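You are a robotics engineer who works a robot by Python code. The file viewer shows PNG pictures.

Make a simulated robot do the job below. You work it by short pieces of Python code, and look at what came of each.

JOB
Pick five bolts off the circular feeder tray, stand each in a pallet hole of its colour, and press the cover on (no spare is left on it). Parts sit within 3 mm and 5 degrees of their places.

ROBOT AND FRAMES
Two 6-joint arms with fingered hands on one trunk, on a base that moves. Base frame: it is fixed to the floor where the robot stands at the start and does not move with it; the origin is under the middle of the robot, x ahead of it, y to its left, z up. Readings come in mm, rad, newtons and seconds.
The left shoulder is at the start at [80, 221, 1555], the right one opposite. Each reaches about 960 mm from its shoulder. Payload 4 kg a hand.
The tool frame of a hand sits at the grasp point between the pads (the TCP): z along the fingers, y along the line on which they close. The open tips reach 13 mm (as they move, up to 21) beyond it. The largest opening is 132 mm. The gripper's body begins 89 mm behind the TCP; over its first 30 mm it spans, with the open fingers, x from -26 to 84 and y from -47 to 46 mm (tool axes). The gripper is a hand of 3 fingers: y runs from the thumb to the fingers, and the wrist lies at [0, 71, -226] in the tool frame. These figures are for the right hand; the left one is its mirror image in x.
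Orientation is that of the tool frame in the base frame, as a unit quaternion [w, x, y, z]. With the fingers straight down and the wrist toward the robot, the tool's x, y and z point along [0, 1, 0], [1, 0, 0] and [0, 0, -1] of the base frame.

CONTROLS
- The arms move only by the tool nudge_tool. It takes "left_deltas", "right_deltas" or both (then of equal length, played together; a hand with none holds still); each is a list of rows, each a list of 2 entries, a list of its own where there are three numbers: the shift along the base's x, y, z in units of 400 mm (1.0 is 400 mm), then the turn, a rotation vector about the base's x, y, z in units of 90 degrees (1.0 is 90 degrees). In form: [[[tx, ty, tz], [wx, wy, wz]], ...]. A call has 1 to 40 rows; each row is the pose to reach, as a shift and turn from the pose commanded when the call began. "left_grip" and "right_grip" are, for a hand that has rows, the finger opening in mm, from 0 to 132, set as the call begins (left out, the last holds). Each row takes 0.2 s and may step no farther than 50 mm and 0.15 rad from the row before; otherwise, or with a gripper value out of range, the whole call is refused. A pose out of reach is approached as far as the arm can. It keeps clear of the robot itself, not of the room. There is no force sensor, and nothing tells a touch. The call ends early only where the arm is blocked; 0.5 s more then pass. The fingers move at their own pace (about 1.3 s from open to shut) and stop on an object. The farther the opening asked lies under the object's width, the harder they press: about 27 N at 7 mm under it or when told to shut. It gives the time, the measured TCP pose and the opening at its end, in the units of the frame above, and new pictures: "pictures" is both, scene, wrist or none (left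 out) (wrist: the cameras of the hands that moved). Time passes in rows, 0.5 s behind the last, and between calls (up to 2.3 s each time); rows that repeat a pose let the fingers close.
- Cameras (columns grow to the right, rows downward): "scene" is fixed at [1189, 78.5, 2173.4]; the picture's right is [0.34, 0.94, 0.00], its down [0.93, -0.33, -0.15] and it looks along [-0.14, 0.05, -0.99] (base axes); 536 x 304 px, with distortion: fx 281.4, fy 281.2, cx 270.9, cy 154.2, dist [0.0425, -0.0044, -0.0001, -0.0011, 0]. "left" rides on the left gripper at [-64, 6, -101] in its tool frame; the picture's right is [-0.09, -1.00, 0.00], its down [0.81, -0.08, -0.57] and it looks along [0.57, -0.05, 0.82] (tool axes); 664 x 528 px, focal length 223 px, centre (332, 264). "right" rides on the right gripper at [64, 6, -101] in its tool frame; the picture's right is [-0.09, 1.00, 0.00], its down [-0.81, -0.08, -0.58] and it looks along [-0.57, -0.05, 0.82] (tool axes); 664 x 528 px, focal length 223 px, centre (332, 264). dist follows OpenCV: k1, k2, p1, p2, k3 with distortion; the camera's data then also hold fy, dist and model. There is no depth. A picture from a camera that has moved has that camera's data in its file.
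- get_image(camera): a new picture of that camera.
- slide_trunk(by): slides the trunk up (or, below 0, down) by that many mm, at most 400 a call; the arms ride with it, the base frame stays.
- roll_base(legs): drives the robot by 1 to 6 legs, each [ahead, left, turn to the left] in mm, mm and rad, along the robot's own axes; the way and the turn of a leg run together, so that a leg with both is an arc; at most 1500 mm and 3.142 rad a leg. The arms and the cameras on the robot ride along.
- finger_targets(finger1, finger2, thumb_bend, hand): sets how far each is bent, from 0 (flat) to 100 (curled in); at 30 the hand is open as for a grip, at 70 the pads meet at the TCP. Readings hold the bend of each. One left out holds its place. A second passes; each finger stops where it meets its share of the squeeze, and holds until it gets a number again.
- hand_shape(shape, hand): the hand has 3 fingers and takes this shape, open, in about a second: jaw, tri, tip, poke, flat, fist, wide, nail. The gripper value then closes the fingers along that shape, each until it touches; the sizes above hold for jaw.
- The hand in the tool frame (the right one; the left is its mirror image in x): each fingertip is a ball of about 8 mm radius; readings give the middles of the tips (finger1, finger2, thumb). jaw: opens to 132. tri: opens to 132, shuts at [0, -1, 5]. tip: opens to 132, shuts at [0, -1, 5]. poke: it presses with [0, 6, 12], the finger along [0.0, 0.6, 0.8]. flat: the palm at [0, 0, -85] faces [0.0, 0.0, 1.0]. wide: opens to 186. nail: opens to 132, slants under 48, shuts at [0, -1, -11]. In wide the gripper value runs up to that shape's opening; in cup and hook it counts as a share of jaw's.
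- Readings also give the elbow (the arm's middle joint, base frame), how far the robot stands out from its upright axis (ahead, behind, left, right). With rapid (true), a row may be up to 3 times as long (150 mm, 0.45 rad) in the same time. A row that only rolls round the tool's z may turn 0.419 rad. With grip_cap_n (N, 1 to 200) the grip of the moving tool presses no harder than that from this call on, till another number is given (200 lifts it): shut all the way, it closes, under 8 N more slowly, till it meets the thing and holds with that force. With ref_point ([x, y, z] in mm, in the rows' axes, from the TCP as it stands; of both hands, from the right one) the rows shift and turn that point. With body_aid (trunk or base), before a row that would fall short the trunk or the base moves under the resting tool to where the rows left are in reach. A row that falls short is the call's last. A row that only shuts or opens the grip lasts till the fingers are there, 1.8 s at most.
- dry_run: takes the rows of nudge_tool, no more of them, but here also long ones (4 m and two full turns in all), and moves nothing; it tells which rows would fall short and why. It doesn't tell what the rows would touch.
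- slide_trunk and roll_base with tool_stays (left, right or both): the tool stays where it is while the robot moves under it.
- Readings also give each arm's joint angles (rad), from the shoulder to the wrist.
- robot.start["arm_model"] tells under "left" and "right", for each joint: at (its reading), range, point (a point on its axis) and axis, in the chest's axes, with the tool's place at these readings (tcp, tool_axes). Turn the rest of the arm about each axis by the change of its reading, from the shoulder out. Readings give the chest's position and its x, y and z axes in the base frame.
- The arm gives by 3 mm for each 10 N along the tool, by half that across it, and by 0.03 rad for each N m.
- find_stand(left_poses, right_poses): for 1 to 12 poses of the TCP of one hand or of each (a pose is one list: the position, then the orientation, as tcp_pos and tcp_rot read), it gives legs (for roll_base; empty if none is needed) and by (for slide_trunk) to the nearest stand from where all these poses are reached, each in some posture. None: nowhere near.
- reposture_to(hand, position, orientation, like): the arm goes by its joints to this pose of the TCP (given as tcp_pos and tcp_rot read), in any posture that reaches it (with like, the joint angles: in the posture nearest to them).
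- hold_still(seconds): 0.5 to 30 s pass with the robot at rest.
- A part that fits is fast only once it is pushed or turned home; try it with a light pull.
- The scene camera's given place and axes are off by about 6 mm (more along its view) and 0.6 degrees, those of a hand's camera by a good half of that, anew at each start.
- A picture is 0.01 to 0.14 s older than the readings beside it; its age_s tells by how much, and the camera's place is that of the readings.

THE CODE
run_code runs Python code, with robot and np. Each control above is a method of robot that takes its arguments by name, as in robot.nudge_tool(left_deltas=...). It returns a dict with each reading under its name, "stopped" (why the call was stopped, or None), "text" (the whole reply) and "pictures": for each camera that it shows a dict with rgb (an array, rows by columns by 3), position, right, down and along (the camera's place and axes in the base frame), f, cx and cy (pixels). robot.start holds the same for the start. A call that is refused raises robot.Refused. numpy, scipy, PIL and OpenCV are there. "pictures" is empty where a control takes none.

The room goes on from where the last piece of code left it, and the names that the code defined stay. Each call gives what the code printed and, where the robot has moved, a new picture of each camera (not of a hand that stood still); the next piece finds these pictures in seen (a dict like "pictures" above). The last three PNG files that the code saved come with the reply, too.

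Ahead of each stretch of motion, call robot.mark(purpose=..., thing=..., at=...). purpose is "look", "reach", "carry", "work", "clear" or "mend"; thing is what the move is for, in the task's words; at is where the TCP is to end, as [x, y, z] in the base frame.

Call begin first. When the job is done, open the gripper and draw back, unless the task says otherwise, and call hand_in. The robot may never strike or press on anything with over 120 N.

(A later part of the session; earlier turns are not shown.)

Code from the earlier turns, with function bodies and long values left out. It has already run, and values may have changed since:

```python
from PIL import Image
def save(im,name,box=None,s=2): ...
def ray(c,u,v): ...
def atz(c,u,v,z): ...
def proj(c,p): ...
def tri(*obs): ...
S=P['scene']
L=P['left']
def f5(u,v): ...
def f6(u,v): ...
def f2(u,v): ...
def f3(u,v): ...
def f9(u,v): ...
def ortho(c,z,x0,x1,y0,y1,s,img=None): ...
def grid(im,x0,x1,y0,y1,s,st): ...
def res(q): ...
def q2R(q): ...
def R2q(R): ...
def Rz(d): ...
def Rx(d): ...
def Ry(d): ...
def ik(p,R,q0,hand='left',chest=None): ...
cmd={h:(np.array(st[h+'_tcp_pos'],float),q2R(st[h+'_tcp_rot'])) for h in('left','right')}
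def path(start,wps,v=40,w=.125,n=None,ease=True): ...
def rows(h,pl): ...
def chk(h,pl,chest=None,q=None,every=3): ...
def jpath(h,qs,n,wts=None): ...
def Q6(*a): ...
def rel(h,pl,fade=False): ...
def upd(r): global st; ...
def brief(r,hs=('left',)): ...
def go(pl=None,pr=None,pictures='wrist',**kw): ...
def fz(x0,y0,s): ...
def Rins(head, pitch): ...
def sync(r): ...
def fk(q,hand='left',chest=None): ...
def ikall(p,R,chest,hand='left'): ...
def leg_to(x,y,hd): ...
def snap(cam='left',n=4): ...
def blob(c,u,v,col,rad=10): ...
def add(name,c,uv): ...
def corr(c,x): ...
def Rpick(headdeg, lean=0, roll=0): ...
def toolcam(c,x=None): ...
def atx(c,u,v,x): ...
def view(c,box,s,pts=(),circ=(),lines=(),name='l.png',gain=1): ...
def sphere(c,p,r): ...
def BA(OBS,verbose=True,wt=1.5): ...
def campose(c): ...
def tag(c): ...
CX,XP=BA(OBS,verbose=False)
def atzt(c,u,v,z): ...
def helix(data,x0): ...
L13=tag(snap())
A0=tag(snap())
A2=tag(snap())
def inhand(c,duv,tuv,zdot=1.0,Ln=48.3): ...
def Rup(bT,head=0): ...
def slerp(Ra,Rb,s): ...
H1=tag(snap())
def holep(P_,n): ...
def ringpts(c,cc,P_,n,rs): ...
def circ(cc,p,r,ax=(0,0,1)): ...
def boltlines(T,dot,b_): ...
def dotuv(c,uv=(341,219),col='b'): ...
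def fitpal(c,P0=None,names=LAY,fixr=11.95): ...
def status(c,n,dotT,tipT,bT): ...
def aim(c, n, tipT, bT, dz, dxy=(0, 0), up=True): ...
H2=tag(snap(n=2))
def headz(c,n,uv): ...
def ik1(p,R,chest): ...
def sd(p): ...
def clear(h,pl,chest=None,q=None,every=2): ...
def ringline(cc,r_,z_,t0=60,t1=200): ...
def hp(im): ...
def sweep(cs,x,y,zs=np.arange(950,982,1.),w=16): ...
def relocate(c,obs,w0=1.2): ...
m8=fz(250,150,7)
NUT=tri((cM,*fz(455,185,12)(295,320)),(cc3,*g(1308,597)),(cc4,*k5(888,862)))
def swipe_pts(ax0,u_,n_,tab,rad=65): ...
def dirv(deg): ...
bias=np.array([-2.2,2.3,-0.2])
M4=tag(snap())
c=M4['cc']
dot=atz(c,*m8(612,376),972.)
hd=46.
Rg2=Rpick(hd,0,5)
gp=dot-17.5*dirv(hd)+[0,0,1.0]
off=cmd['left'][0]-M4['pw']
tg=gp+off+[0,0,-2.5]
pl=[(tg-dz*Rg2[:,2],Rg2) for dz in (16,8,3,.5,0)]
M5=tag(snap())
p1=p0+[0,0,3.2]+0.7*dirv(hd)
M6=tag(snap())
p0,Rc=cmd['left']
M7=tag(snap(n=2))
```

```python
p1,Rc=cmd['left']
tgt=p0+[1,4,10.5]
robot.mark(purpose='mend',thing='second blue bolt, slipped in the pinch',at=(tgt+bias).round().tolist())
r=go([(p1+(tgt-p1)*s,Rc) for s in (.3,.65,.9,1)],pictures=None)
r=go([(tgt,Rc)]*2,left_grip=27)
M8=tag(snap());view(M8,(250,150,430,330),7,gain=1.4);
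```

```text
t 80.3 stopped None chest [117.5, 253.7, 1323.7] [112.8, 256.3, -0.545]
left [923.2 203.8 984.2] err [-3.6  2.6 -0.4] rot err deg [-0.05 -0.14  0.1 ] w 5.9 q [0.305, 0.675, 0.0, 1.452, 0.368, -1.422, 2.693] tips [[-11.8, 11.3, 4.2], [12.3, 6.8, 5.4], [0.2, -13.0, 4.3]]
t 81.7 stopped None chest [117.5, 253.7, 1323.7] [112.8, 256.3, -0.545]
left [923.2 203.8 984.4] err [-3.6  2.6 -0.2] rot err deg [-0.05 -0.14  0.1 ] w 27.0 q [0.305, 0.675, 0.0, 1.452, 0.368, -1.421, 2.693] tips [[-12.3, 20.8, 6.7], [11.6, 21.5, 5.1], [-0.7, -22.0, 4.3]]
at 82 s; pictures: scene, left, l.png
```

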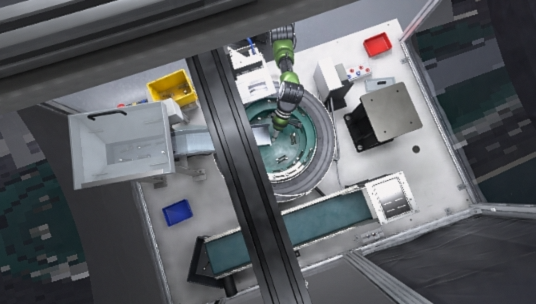

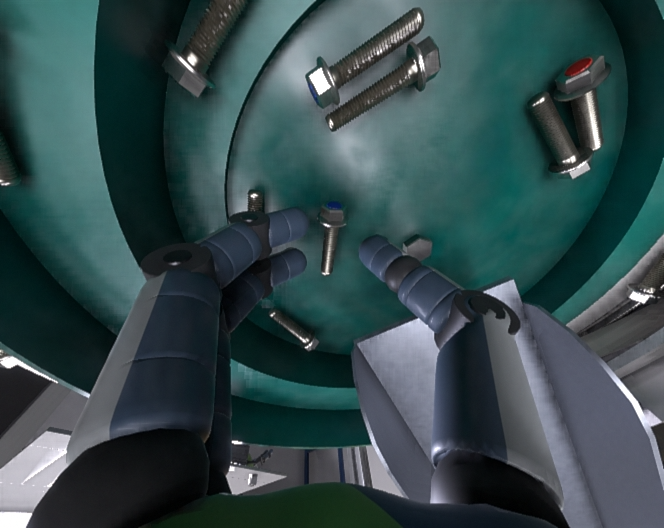

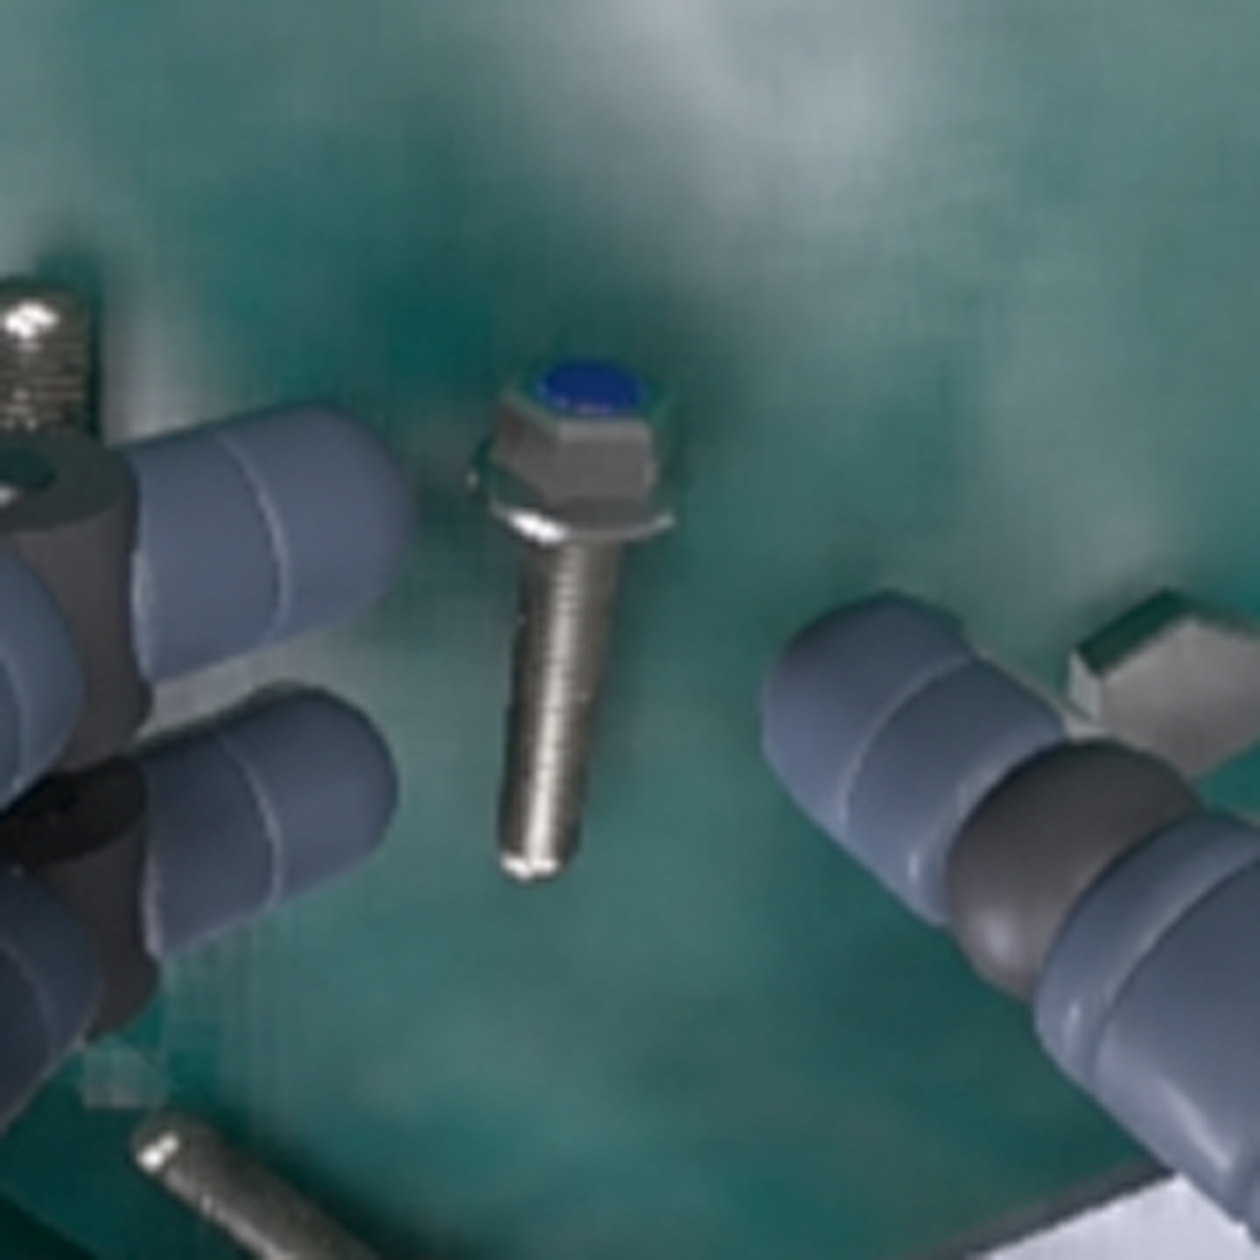

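```python
c=corr(M8,CX)
dot=atz(c,*m8(590,386),972.3);tp=atz(c,*m8(534,858),967.2);hd=np.degrees(np.arctan2(*(dot-tp)[1::-1]));print(dot,tp,hd,np.linalg.norm(dot-tp))
Rg2=Rpick(hd,-3.5,6);print('f1,f2,th z',[(Rg2@p)[2].round(1) for p in([-12,12,5],[12,12,5],[0,-12,4.3])])
if (Rg2@[12,0,0])[2]>0: Rg2=Rpick(hd,3.5,6);print('flip',[(Rg2@p)[2].round(1) for p in([-12,12,5],[12,12,5],[0,-12,4.3])])
off=cmd['left'][0]-M8['tcp'];print(off)
off=.5*off+.5*np.array([3,-2.8,.6])
gp=dot-17.3*dirv(hd);gp[2]=975.3
tg=gp+off+[0,0,-1.5]
robot.mark(purpose='reach',thing='second blue bolt',at=gp.round().tolist())
r=go(path(cmd['left'],[(tg,Rg2)],n=3))
M9=tag(snap());print(M9['tcp']-cmd['left'][0],M9['tcp'])
Image.fromarray(np.hstack([view(c_,(280,190,400,310),7,gain=1.4,name=None) for c_ in (M9,L13)])).save('l.png')
```

```text
[937.16 218.35 972.3 ] [904.13 183.87 967.2 ] 46.218364319411805 48.02097034979416
f1,f2,th z [np.float64(-5.5), np.float64(-6.9), np.float64(-3.0)]
[ 3.77 -2.31  0.29]
t 82.7 stopped None chest [117.0, 253.7, 1323.7] [112.8, 256.3, -0.545]
left [926.  205.6 975.7] err [-2.6  2.3  1.5] rot err deg [-0.02 -0.19 -0.04] w 27.0 q [0.295, 0.641, 0.0, 1.48, 0.33, -1.377, 2.662] tips [[-12.3, 20.8, 6.7], [11.6, 21.5, 5.1], [-0.7, -22.0, 4.3]]
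[-4.03  3.23  1.56] [924.55 206.53 975.81]
at 83 s; pictures: scene, left, l.png
```

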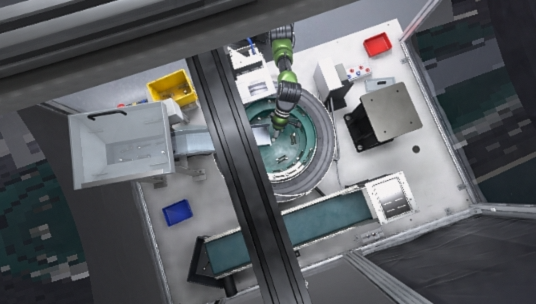

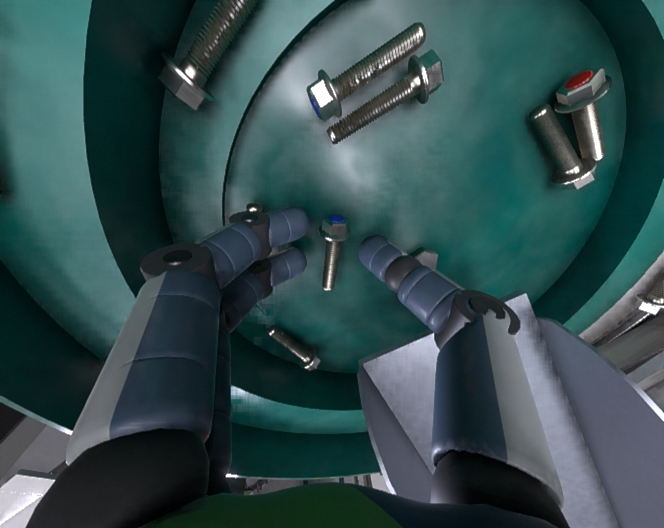

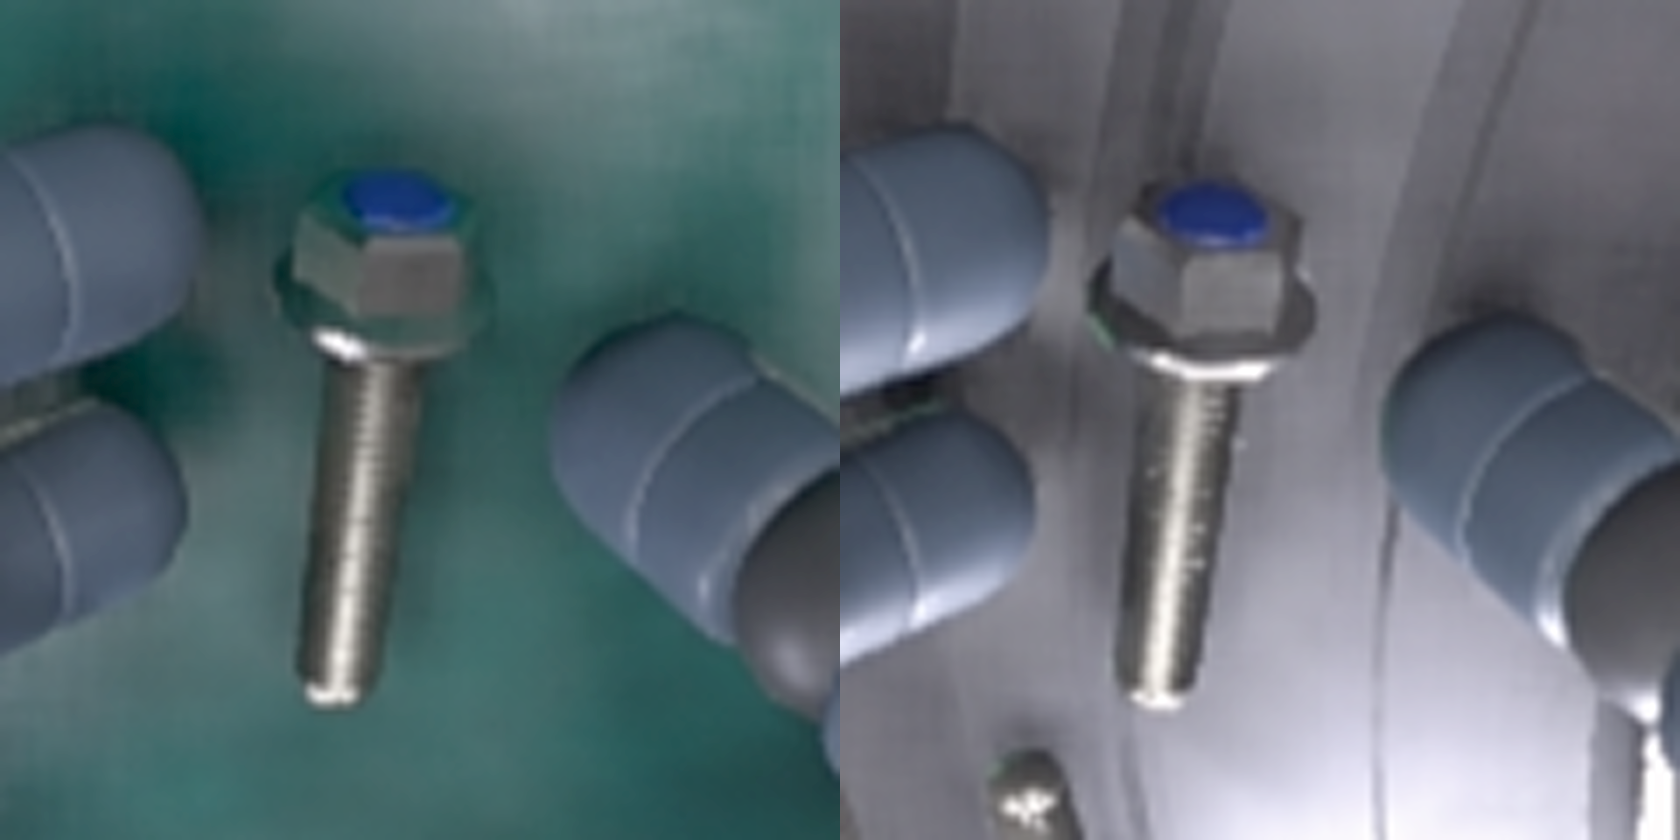

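```python
p0,Rc=cmd['left'];p1=p0+[0,0,1.2]
r=go([(p1,Rc)]*3,left_grip=0,grip_cap_n=2.5)
N0=tag(dict(r['pictures']['left']))
robot.mark(purpose='carry',thing='second blue bolt',at=(p1+bias+[0,0,14]).round().tolist())
r=go([(p1+[0,0,dz],Rc) for dz in (3,8,14)])
N1=tag(snap(n=2))
Image.fromarray(np.hstack([view(c_,(310,200,370,310),8,gain=1.4,name=None) for c_ in (N0,N1,A2)])).save('l.png')
```

```text
t 83.9 stopped None chest [117.4, 253.7, 1323.7] [112.8, 256.3, -0.545]
left [925.9 205.4 975.8] err [-2.7  2.1  0.4] rot err deg [ 0.13 -0.25 -0.03] w 9.6 q [0.293, 0.641, 0.0, 1.482, 0.326, -1.379, 2.663] tips [[-12.2, 13.1, 6.0], [12.2, 9.5, 5.8], [0.5, -15.2, 4.1]]
t 85.2 stopped None chest [117.5, 253.7, 1323.7] [112.8, 256.3, -0.545]
left [924.6 206.2 987.6] err [-4.   2.9 -1.8] rot err deg [ 0.13 -0.25 -0.03] w 0.0 q [0.295, 0.658, 0.0, 1.494, 0.325, -1.405, 2.672] tips [[-12.3, 7.8, 6.2], [12.3, 3.7, 5.2], [-0.5, -10.0, 4.1]]
at 85 s; pictures: scene, left, l.png
```

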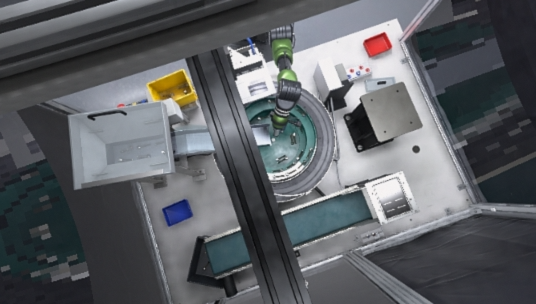

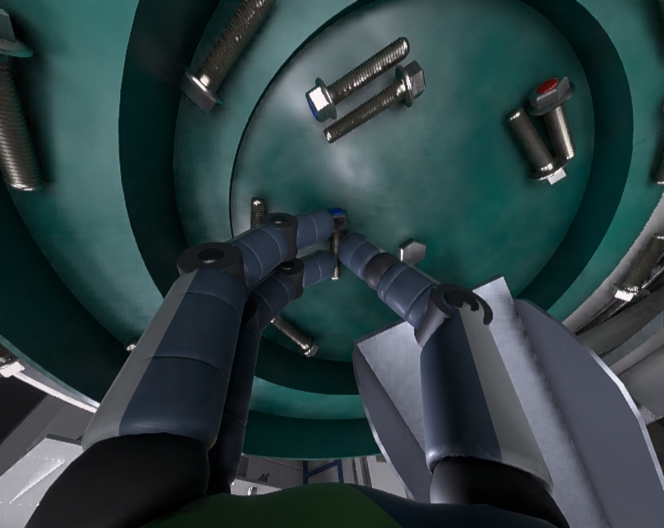

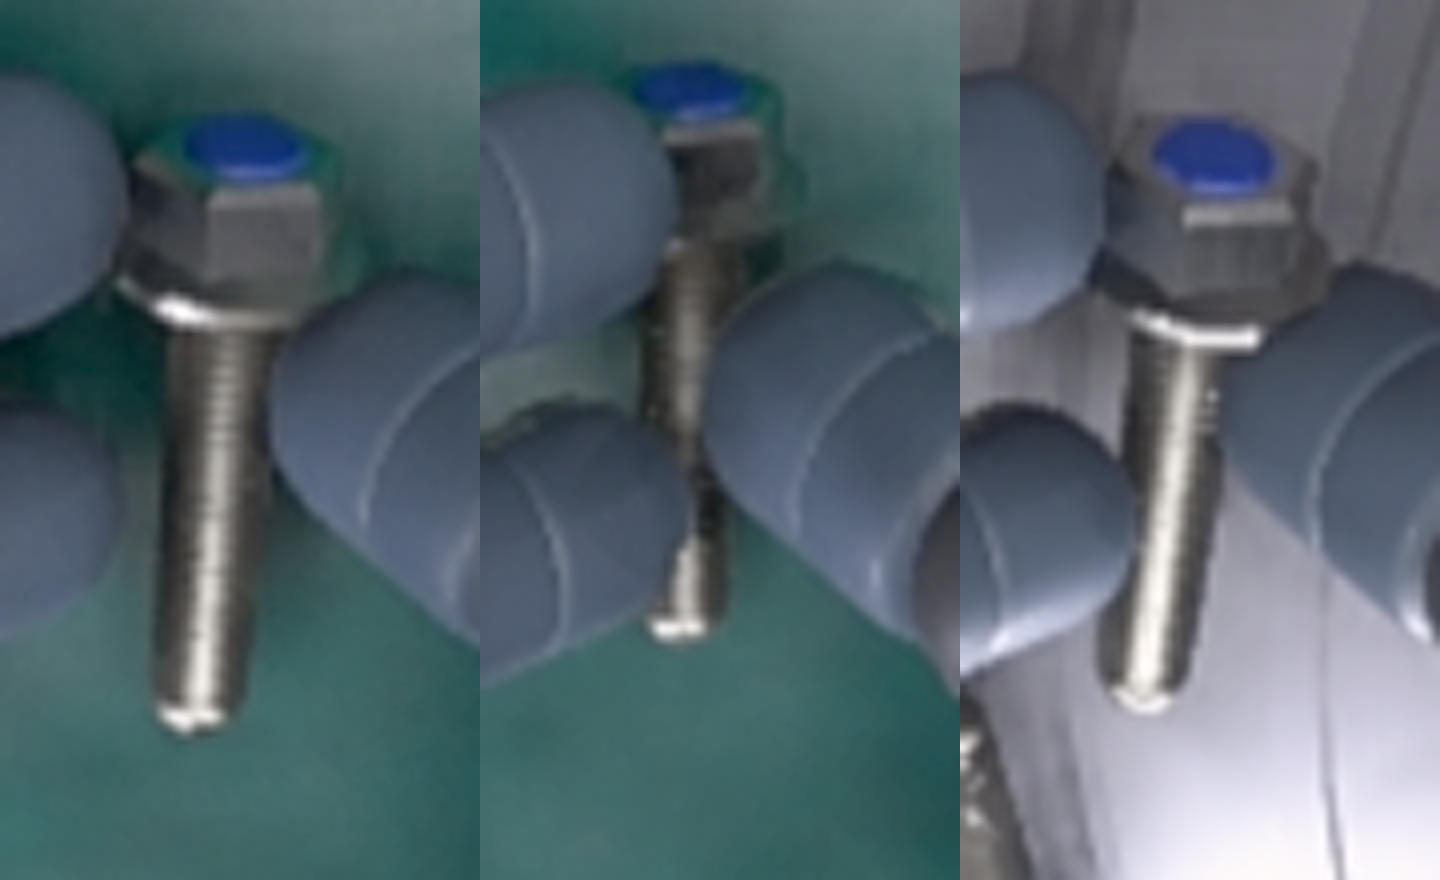

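```python
pu,Rc=cmd['left'];p2=p1+[0,0,.6]
robot.mark(purpose='mend',thing='second blue bolt, left behind by the pinch',at=(p2+bias).round().tolist())
r=go([(pu,Rc),(p2+[0,0,8],Rc),(p2+[0,0,2.5],Rc),(p2,Rc)],left_grip=25,pictures='wrist')
N2=tag(dict(r['pictures']['left']))
r=go([(p2,Rc)]*6,left_grip=0)
N3=tag(snap(n=2))
Image.fromarray(np.hstack([view(c_,(305,200,375,310),8,gain=1.4,name=None) for c_ in (N2,N3,A0)])).save('l.png')
```

```text
t 86.8 stopped None chest [117.4, 253.7, 1323.7] [112.8, 256.3, -0.545]
left [925.5 205.2 976.6] err [-3.1  1.9  0.6] rot err deg [ 0.13 -0.25 -0.03] w 24.4 q [0.293, 0.642, 0.0, 1.48, 0.326, -1.379, 2.662] tips [[-12.2, 20.5, 6.5], [11.4, 20.2, 4.5], [-0.1, -21.0, 3.8]]
t 88.8 stopped None chest [117.3, 253.7, 1323.7] [112.8, 256.3, -0.545]
left [925.5 205.4 976.4] err [-3.1  2.1  0.4] rot err deg [ 0.13 -0.25 -0.03] w 5.8 q [0.295, 0.642, 0.0, 1.48, 0.326, -1.377, 2.662] tips [[-11.7, 12.0, 6.4], [12.5, 7.4, 4.7], [-0.1, -12.8, 4.3]]
at 89 s; pictures: scene, left, l.png
```

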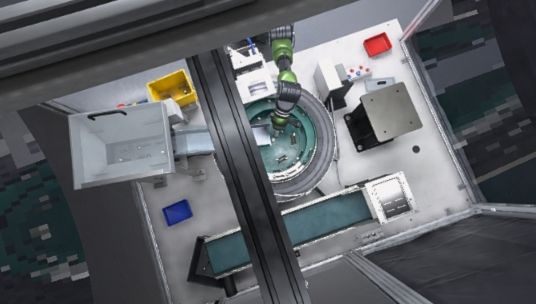

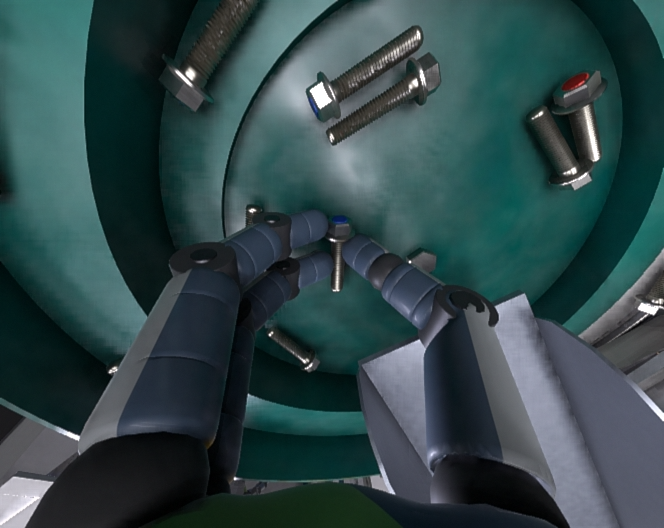

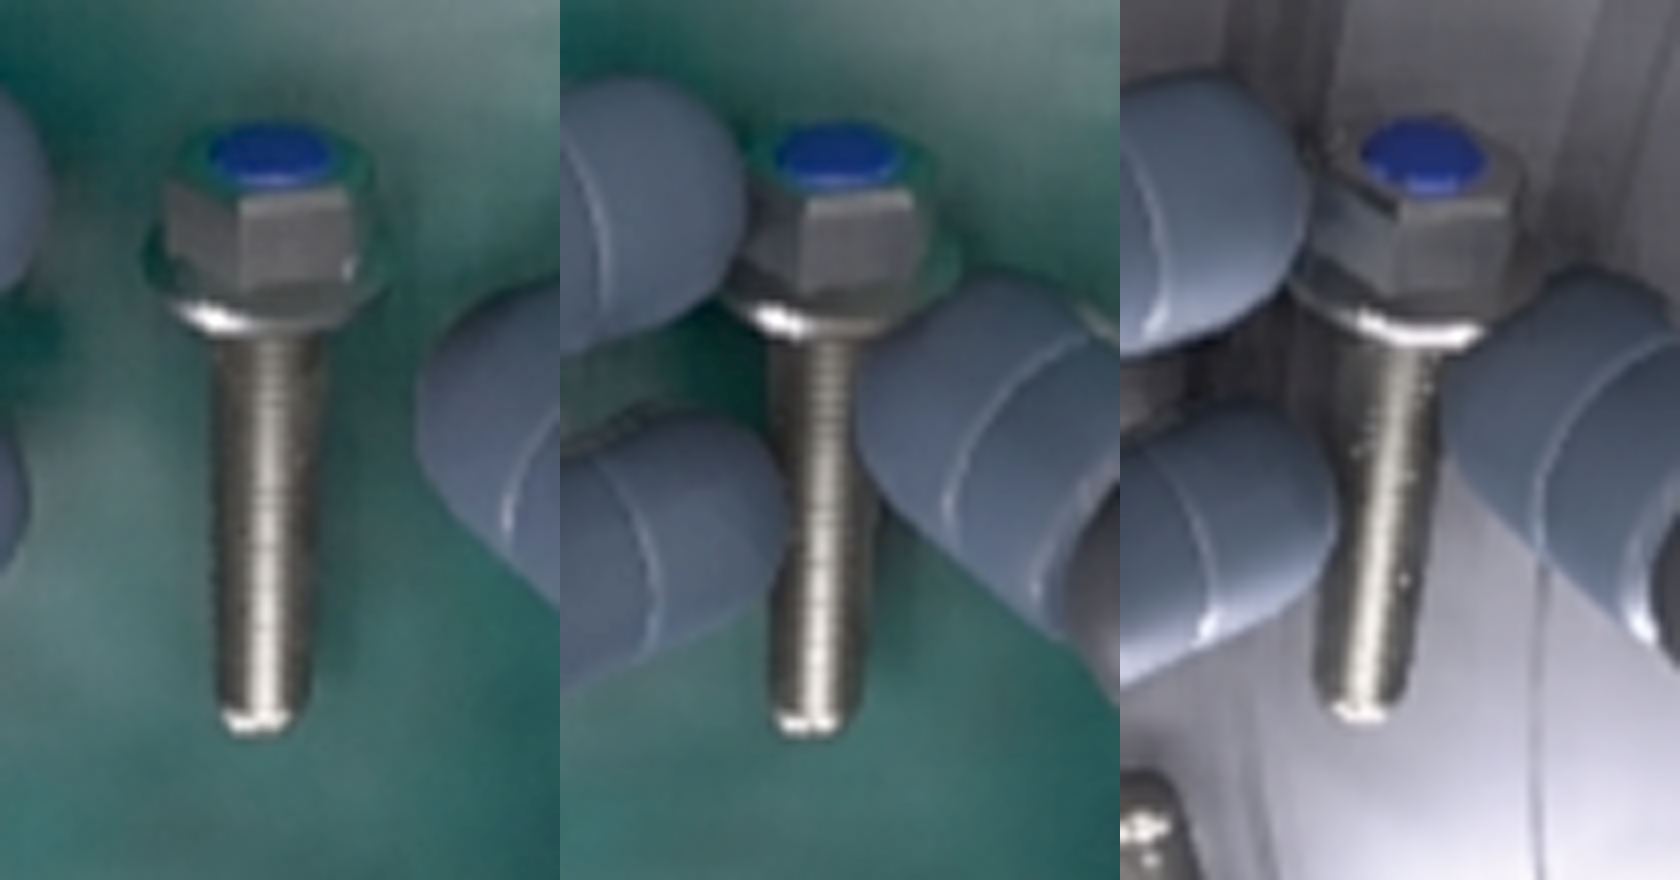

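```python
robot.mark(purpose='carry',thing='second blue bolt',at=(p2+bias+[0,0,12]).round().tolist())
r=go([(p2+[0,0,dz],Rc) for dz in (2,5,9,13)])
N4=tag(dict(r['pictures']['left']))
r=robot.hold_still(seconds=1.5);upd(r);brief(r)
N5=tag(snap(n=2))
Image.fromarray(np.hstack([view(c_,(305,200,375,310),8,gain=1.4,name=None) for c_ in (N3,N4,N5)])).save('l.png')
```

```text
t 90.0 stopped None chest [117.5, 253.7, 1323.7] [112.8, 256.3, -0.545]
left [924.1 206.  989. ] err [-4.5  2.7 -0. ] rot err deg [ 0.13 -0.25 -0.03] w 5.8 q [0.293, 0.656, 0.0, 1.497, 0.325, -1.407, 2.674] tips [[-11.9, 11.7, 5.8], [12.7, 5.8, 3.6], [-0.1, -12.8, 4.3]]
t 91.5 stopped None chest [117.5, 253.7, 1323.7] [112.8, 256.3, -0.545]
left [924.1 206.  988.8] err [-4.5  2.7 -0.2] rot err deg [ 0.13 -0.25 -0.03] w 5.8 q [0.293, 0.656, 0.0, 1.497, 0.325, -1.407, 2.674] tips [[-11.9, 11.7, 5.8], [12.7, 5.8, 3.6], [-0.1, -12.8, 4.3]]
at 92 s; pictures: scene, left, l.png
```

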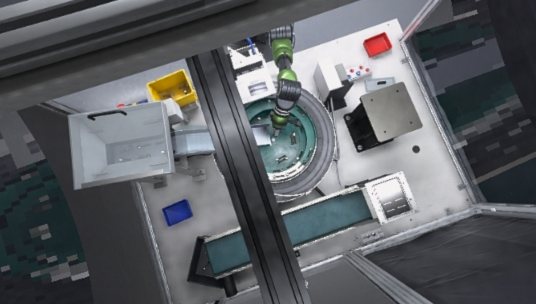

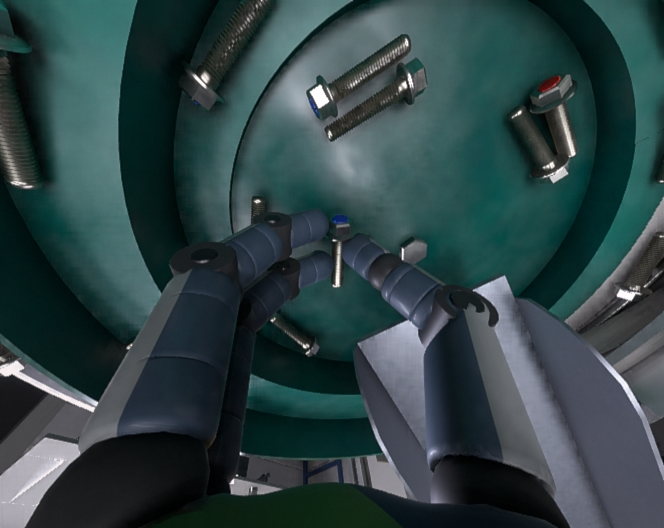

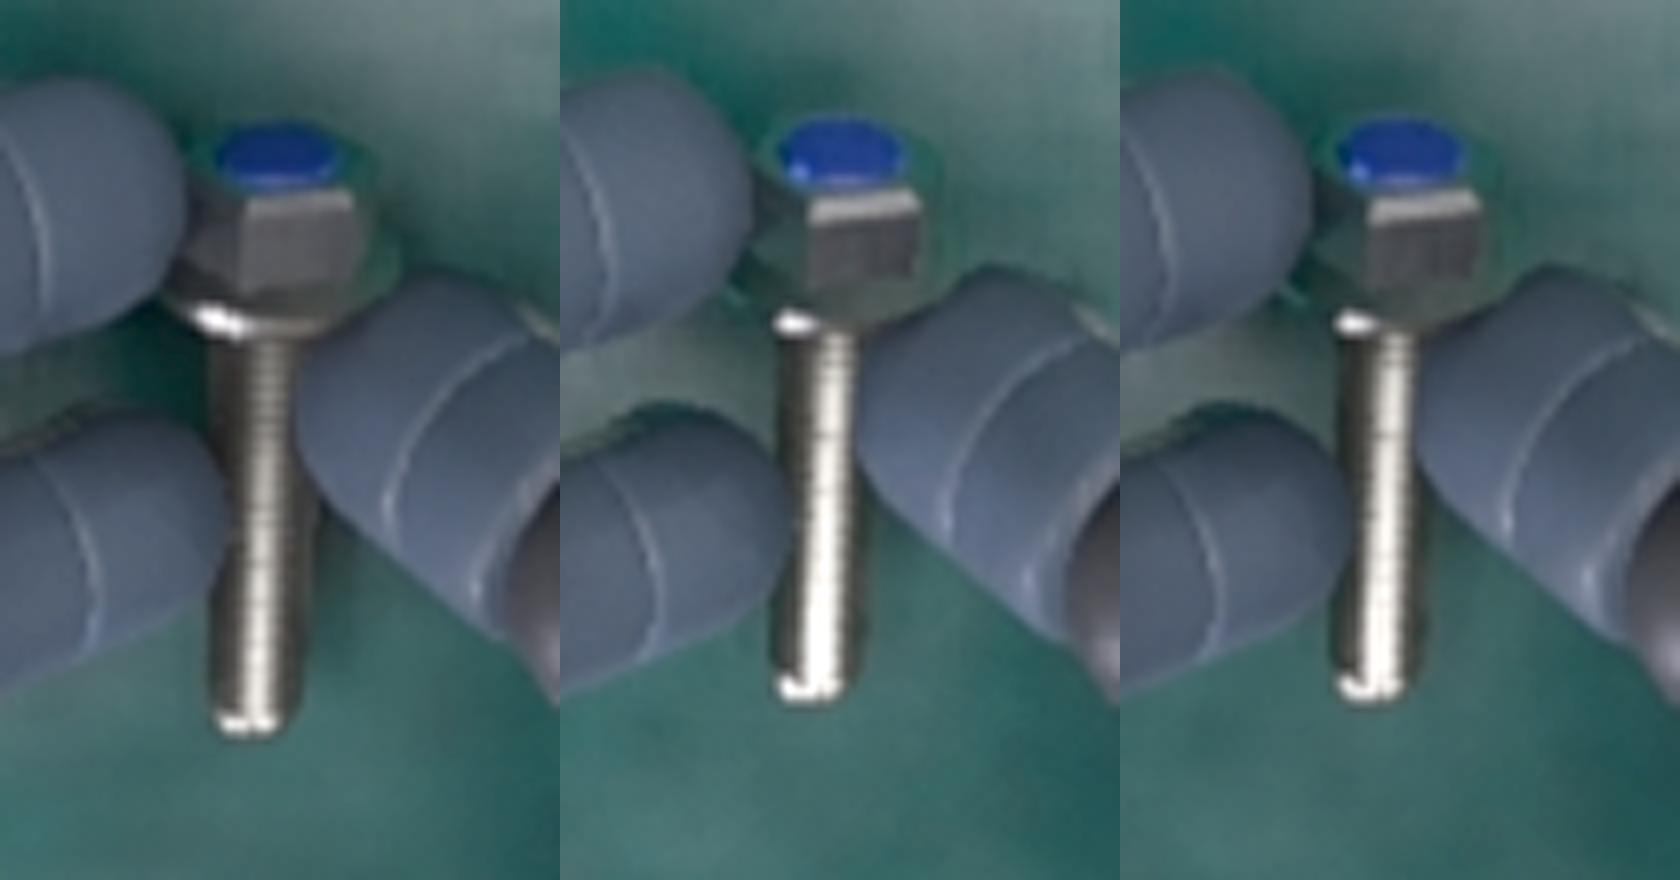

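```python
k85=fz(305,200,8)
dotT,tipT,bT=inhand(N5,dotuv(N5),k85(257,672),zdot=2.);print(dotT,tipT,bT)
PALm=np.array([696.7,737.1,716.8,.12,11.95])
Ri=Rup(bT,-9);p0,Rc=cmd['left'];biasP=np.array([-2.,2.,1.])
pe=holep(PALm,'b1')+[0,0,24]-Ri@tipT-biasP
pl=path(cmd['left'],[([910,232,1050],slerp(Rc,Ri,.02)),([850,380,1075],slerp(Rc,Ri,.15)),([765,560,1030],slerp(Rc,Ri,.5)),([708,690,905],slerp(Rc,Ri,.88)),(pe+[-2,8,45],Ri),(pe,Ri)],v=40,w=.12)
clear('left',pl+[(pe-[0,0,34],Ri)])
print(robot.dry_run(left_deltas=rows('left',pl+[(pe-[0,0,35],Ri)]))['text'][:150])
```

```text
[-17.32  -2.01   2.  ] [30.21 -5.89  9.67] [ 0.98 -0.08  0.16]
0 [ 925.  208. 1006.] [ 0.3   0.69  1.49  0.33 -1.43  2.67] 0.0 arm 27 2 hand 26 10
2 [ 906.  241. 1054.] [ 0.34  0.68  1.66  0.35 -1.58  2.66] 0.0 arm 45 2 hand 51 11
4 [ 878.  309. 1070.] [ 0.46  0.6   1.86  0.43 -1.68  2.54] 0.0 arm 81 2 hand 21 11
6 [ 848.  385. 1075.] [ 0.61  0.51  2.03  0.56 -1.75  2.4 ] 0.0 arm 126 2 hand 47 11
8 [ 815.  456. 1065.] [ 0.8   0.36  2.18  0.73 -1.73  2.13] 0.0 arm 167 9 hand 67 10
10 [ 782.  524. 1045.] [ 1.03  0.22  2.23  0.94 -1.7   1.78] 0.0 arm 190 0 hand 93 5
12 [ 754.  584. 1018.] [ 1.26  0.12  2.18  1.15 -1.71  1.37] 0.0 arm 201 0 hand 96 5
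14 [727. 646. 976.] [ 1.47  0.08  1.98  1.32 -1.79  0.9 ] 0.0 arm 139 0 hand 86 0
16 [710. 687. 921.] [ 1.6   0.11  1.69  1.38 -1.88  0.42] 0.0 arm 91 0 hand 44 0
18 [706. 693. 851.] [ 1.63  0.16  1.34  1.34 -1.91 -0.03] 0.0 arm 61 0 hand 15 0
20 [707. 689. 785.] [ 1.63  0.24  1.01  1.27 -1.86 -0.36] 0.0 arm 60 0 hand 8 0
22 [708. 685. 738.] [ 1.63  0.34  0.71  1.22 -1.79 -0.56] 0.0 arm 28 4 hand 0 8
every row is in reach
left fingertips at the last pose, as now bent (base frame): [[714.0, 697.0, 748.0], [708.0, 694.0, 724.0], [706.0, 674.0, 735.0]
at 92 s; pictures: scene
```

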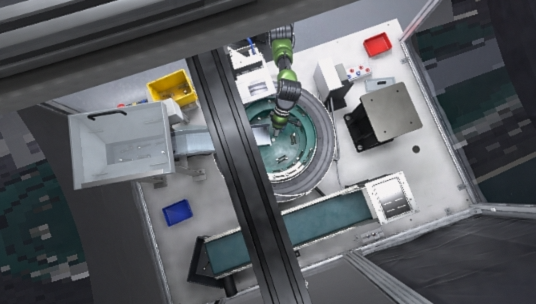

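```python
pl=path(cmd['left'],[([910,232,1055],slerp(Rc,Ri,.02)),([850,380,1078],slerp(Rc,Ri,.15)),([765,565,1030],slerp(Rc,Ri,.5)),([708,700,905],slerp(Rc,Ri,.88)),(pe+[-2,14,45],Ri),(pe,Ri)],v=40,w=.12)
robot.mark(purpose='carry',thing='second blue bolt to the free blue hole',at=(pe+biasP).round().tolist())
r=go(pl)
H5=tag(snap(n=3));fitpal(H5,PALm)
dotT,tipT,bT=inhand(H5,dotuv(H5),k85(257,672),zdot=2.)
view(H5,(295,200,385,340),9,lines=boltlines(toolcam(H5),dotT,bT)+[circ(H5['cc'],holep(H5['pal'],'b1'),r_) for r_ in (11.95,5)]);
```

```text
t 96.4 stopped None chest [115.7, 255.1, 1323.7] [112.8, 256.3, -0.545]
left [702.3 687.8 771.4] err [-5.4  2.6 -0.1] rot err deg [-0.22 -0.14 -0.03] w 0.0 q [1.649, 0.248, 0.0, 0.955, 1.26, -1.868, -0.407] tips [[-12.4, 4.5, 5.2], [12.8, 2.7, 5.1], [-1.0, -5.7, 4.3]]
pallet [695.94 737.97 716.84   0.03  11.94  -0.74  -2.35] n {'b1': 60, 'r1': 60, 'b2': 0, 'r2': 0, 'r3': 10} rms 0.08
at 96 s; pictures: scene, left, l.png
```

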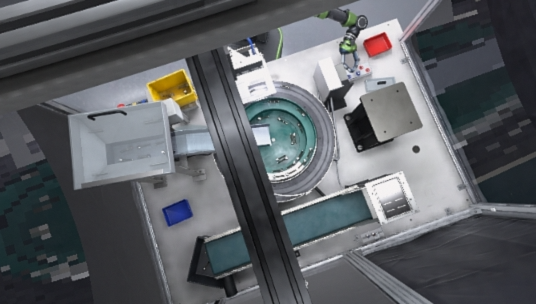

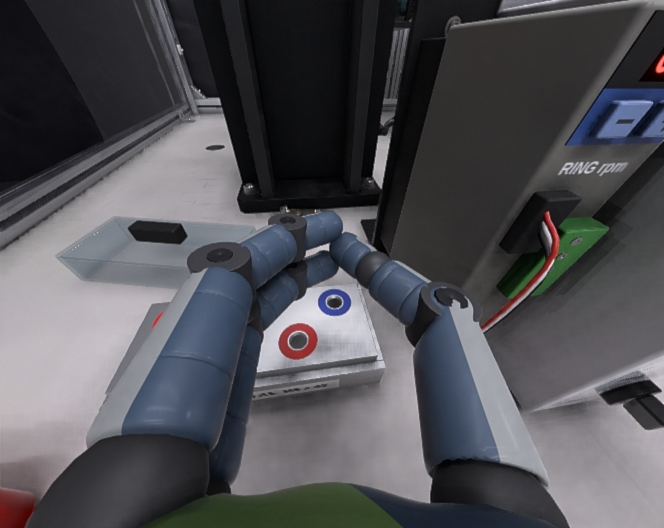

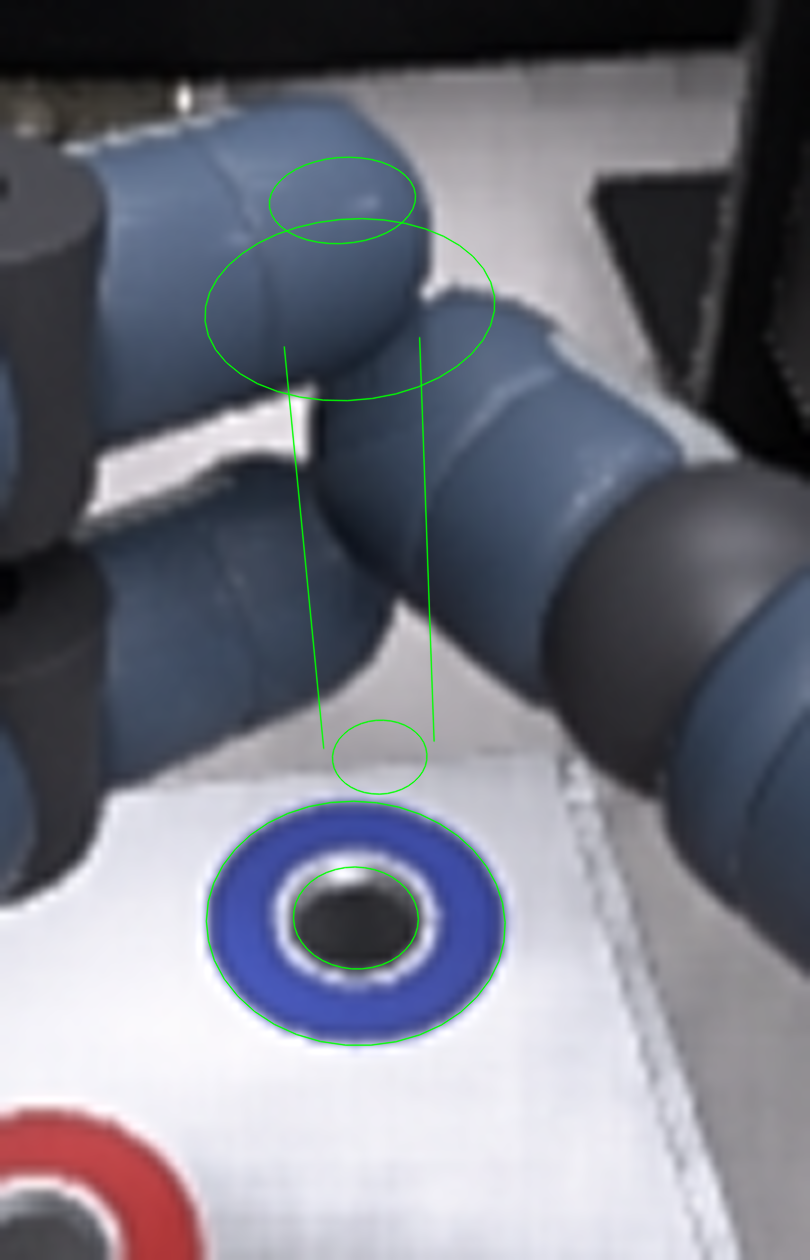

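```python
S3_=snap('scene',6)
view(S3_,(230,20,440,200),6,name='s.png')
view(H5,(220,170,400,260),7,gain=1.4,name='l.png');
```

```text
at 96 s; pictures: s.png, l.png
```

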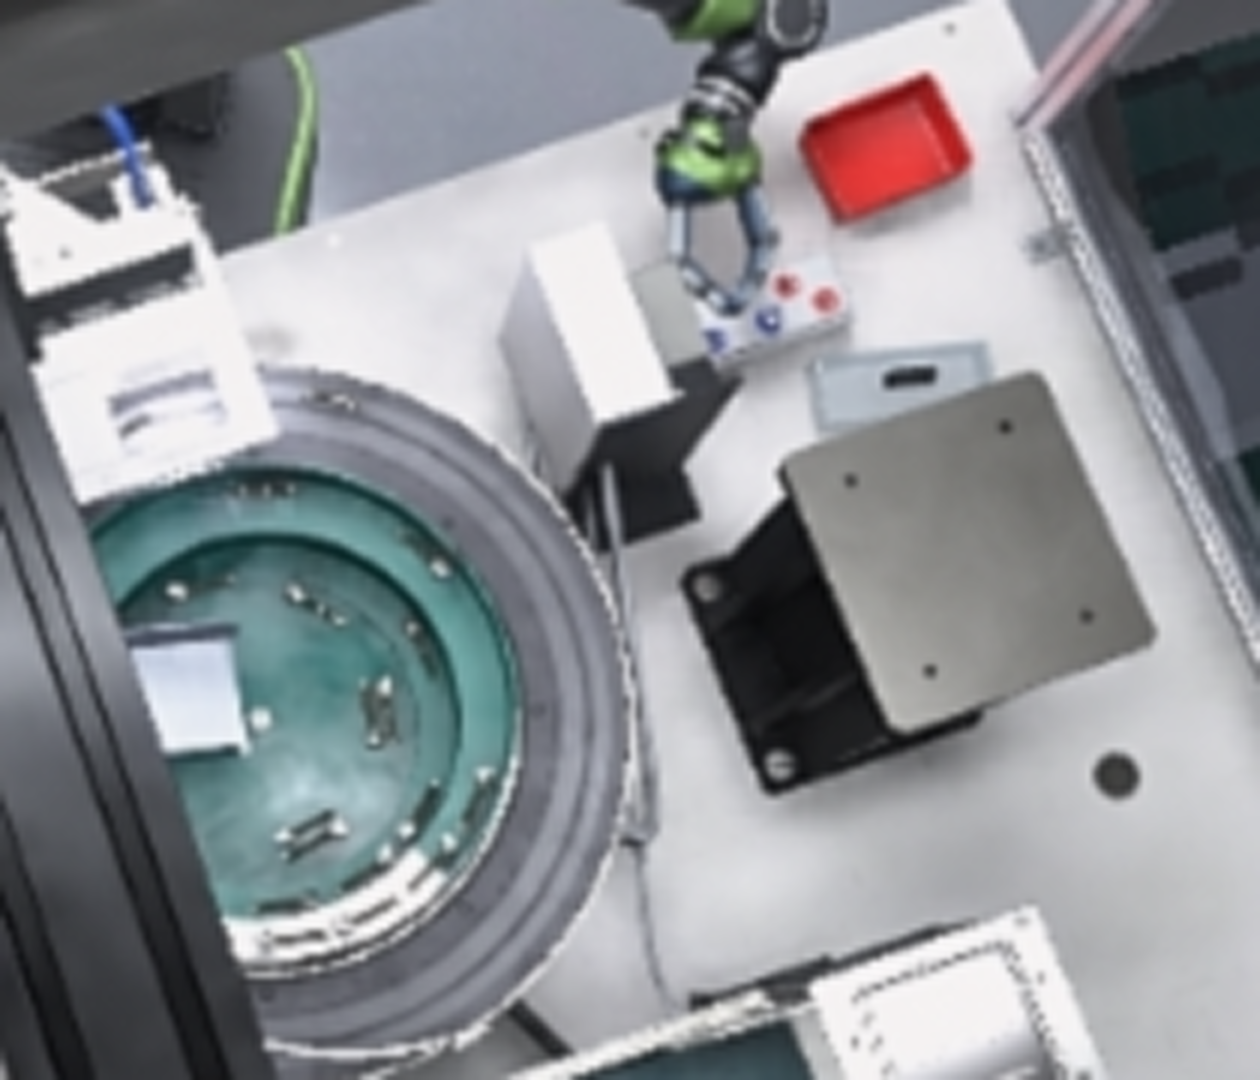

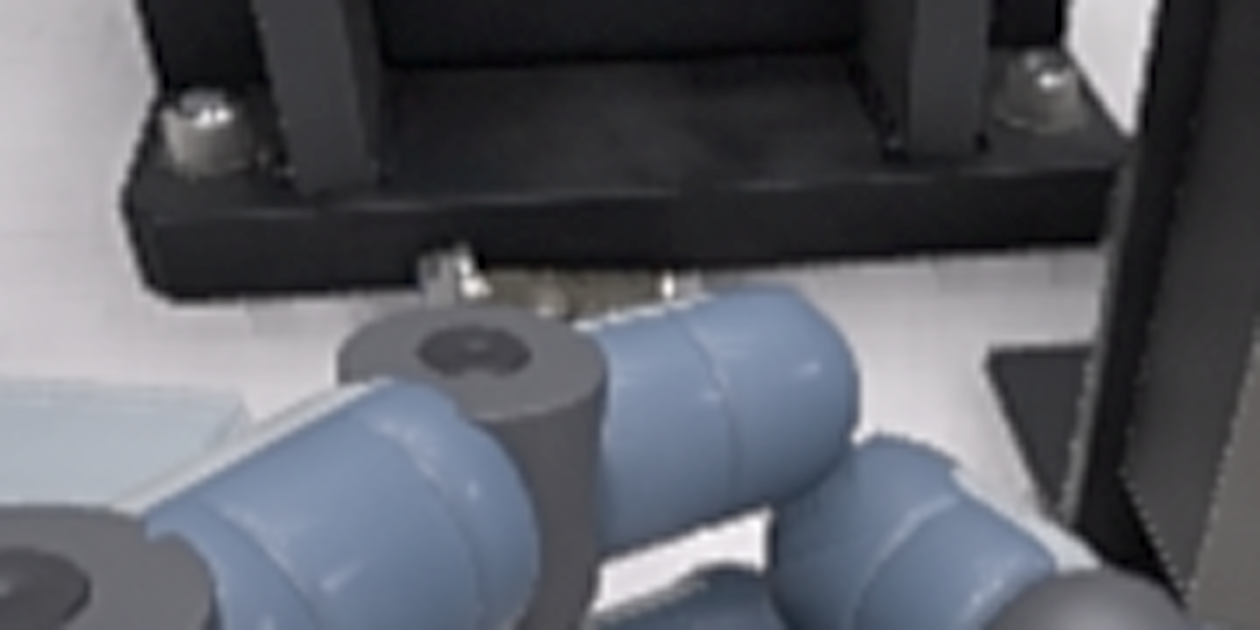

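```python
c=H5['cc'];q7=fz(220,170,7)
print('bolt',atz(c,*q7(425,283),690.5),atz(c,*q7(470,283),690.5),atz(c,*q7(678,292),686))
for zt in (681,683):print('foot',atz(c,*q7(170,299),zt),atz(c,*q7(640,262),zt),atz(c,*q7(1095,243),zt))
def atX(c,u,v,x): return atx(c,u,v,x)
print('foot top',atx(c,*q7(600,197),900),'gusset',atx(c,*q7(340,190),905),atx(c,*q7(950,155),905))
cH2=H2['cc'];cH1=H1['cc']
print('foot corner',tri((c,*q7(170,299)),(cH1,*fz(220,170,5)(415,228)),(cH2,302,187)))
print('ped top',atz(S,*f6(838,462),988),atz(S,*f6(1100,370),988))
print('ctl back',atz(c,*q7(987,350),686),atz(cH1,*fz(220,170,5)(987,338),686),atz(cH1,*fz(220,170,5)(1052,492),686))
print('cover',[atz(cH2,*p,z_).round() for p,z_ in(((130,195),712),((178,166),712),((321,193),712),((147,219),683))])
Image.fromarray(grid(ortho(corr(L,CX),684,650,1000,560,960,3),650,1000,560,960,3,50)).save('o.png')
view(H2,(100,0,560,260),3,gain=1.6,name='l.png');
view(L,(0,20,260,240),5,gain=1.8,name='l2.png');
```

```text
bolt [885.97 728.93 690.5 ] [885.   720.43 690.5 ] [884.72 680.59 686.  ]
foot [901.94 780.51 681.  ] [905.78 686.62 681.  ] [902.77 589.51 681.  ]
foot [898.49 779.57 683.  ] [902.28 686.8  683.  ] [899.31 590.85 683.  ]
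foot top [900.   694.11 699.05] gusset [905.   744.1  700.78] [905.   622.72 701.62]
foot corner (array([893.2, 777.9, 683.7]), [2.2, 0.2, 2.1])
ped top [908.75 588.59 988.  ] [908.58 793.37 988.  ]
ctl back [857.43 624.82 686.  ] [857.9  624.86 686.  ] [798.97 626.13 686.  ]
cover [array([792., 915., 712.]), array([854., 905., 712.]), array([828., 751., 712.]), array([797., 918., 683.])]
at 96 s; pictures: o.png, l.png, l2.png
```

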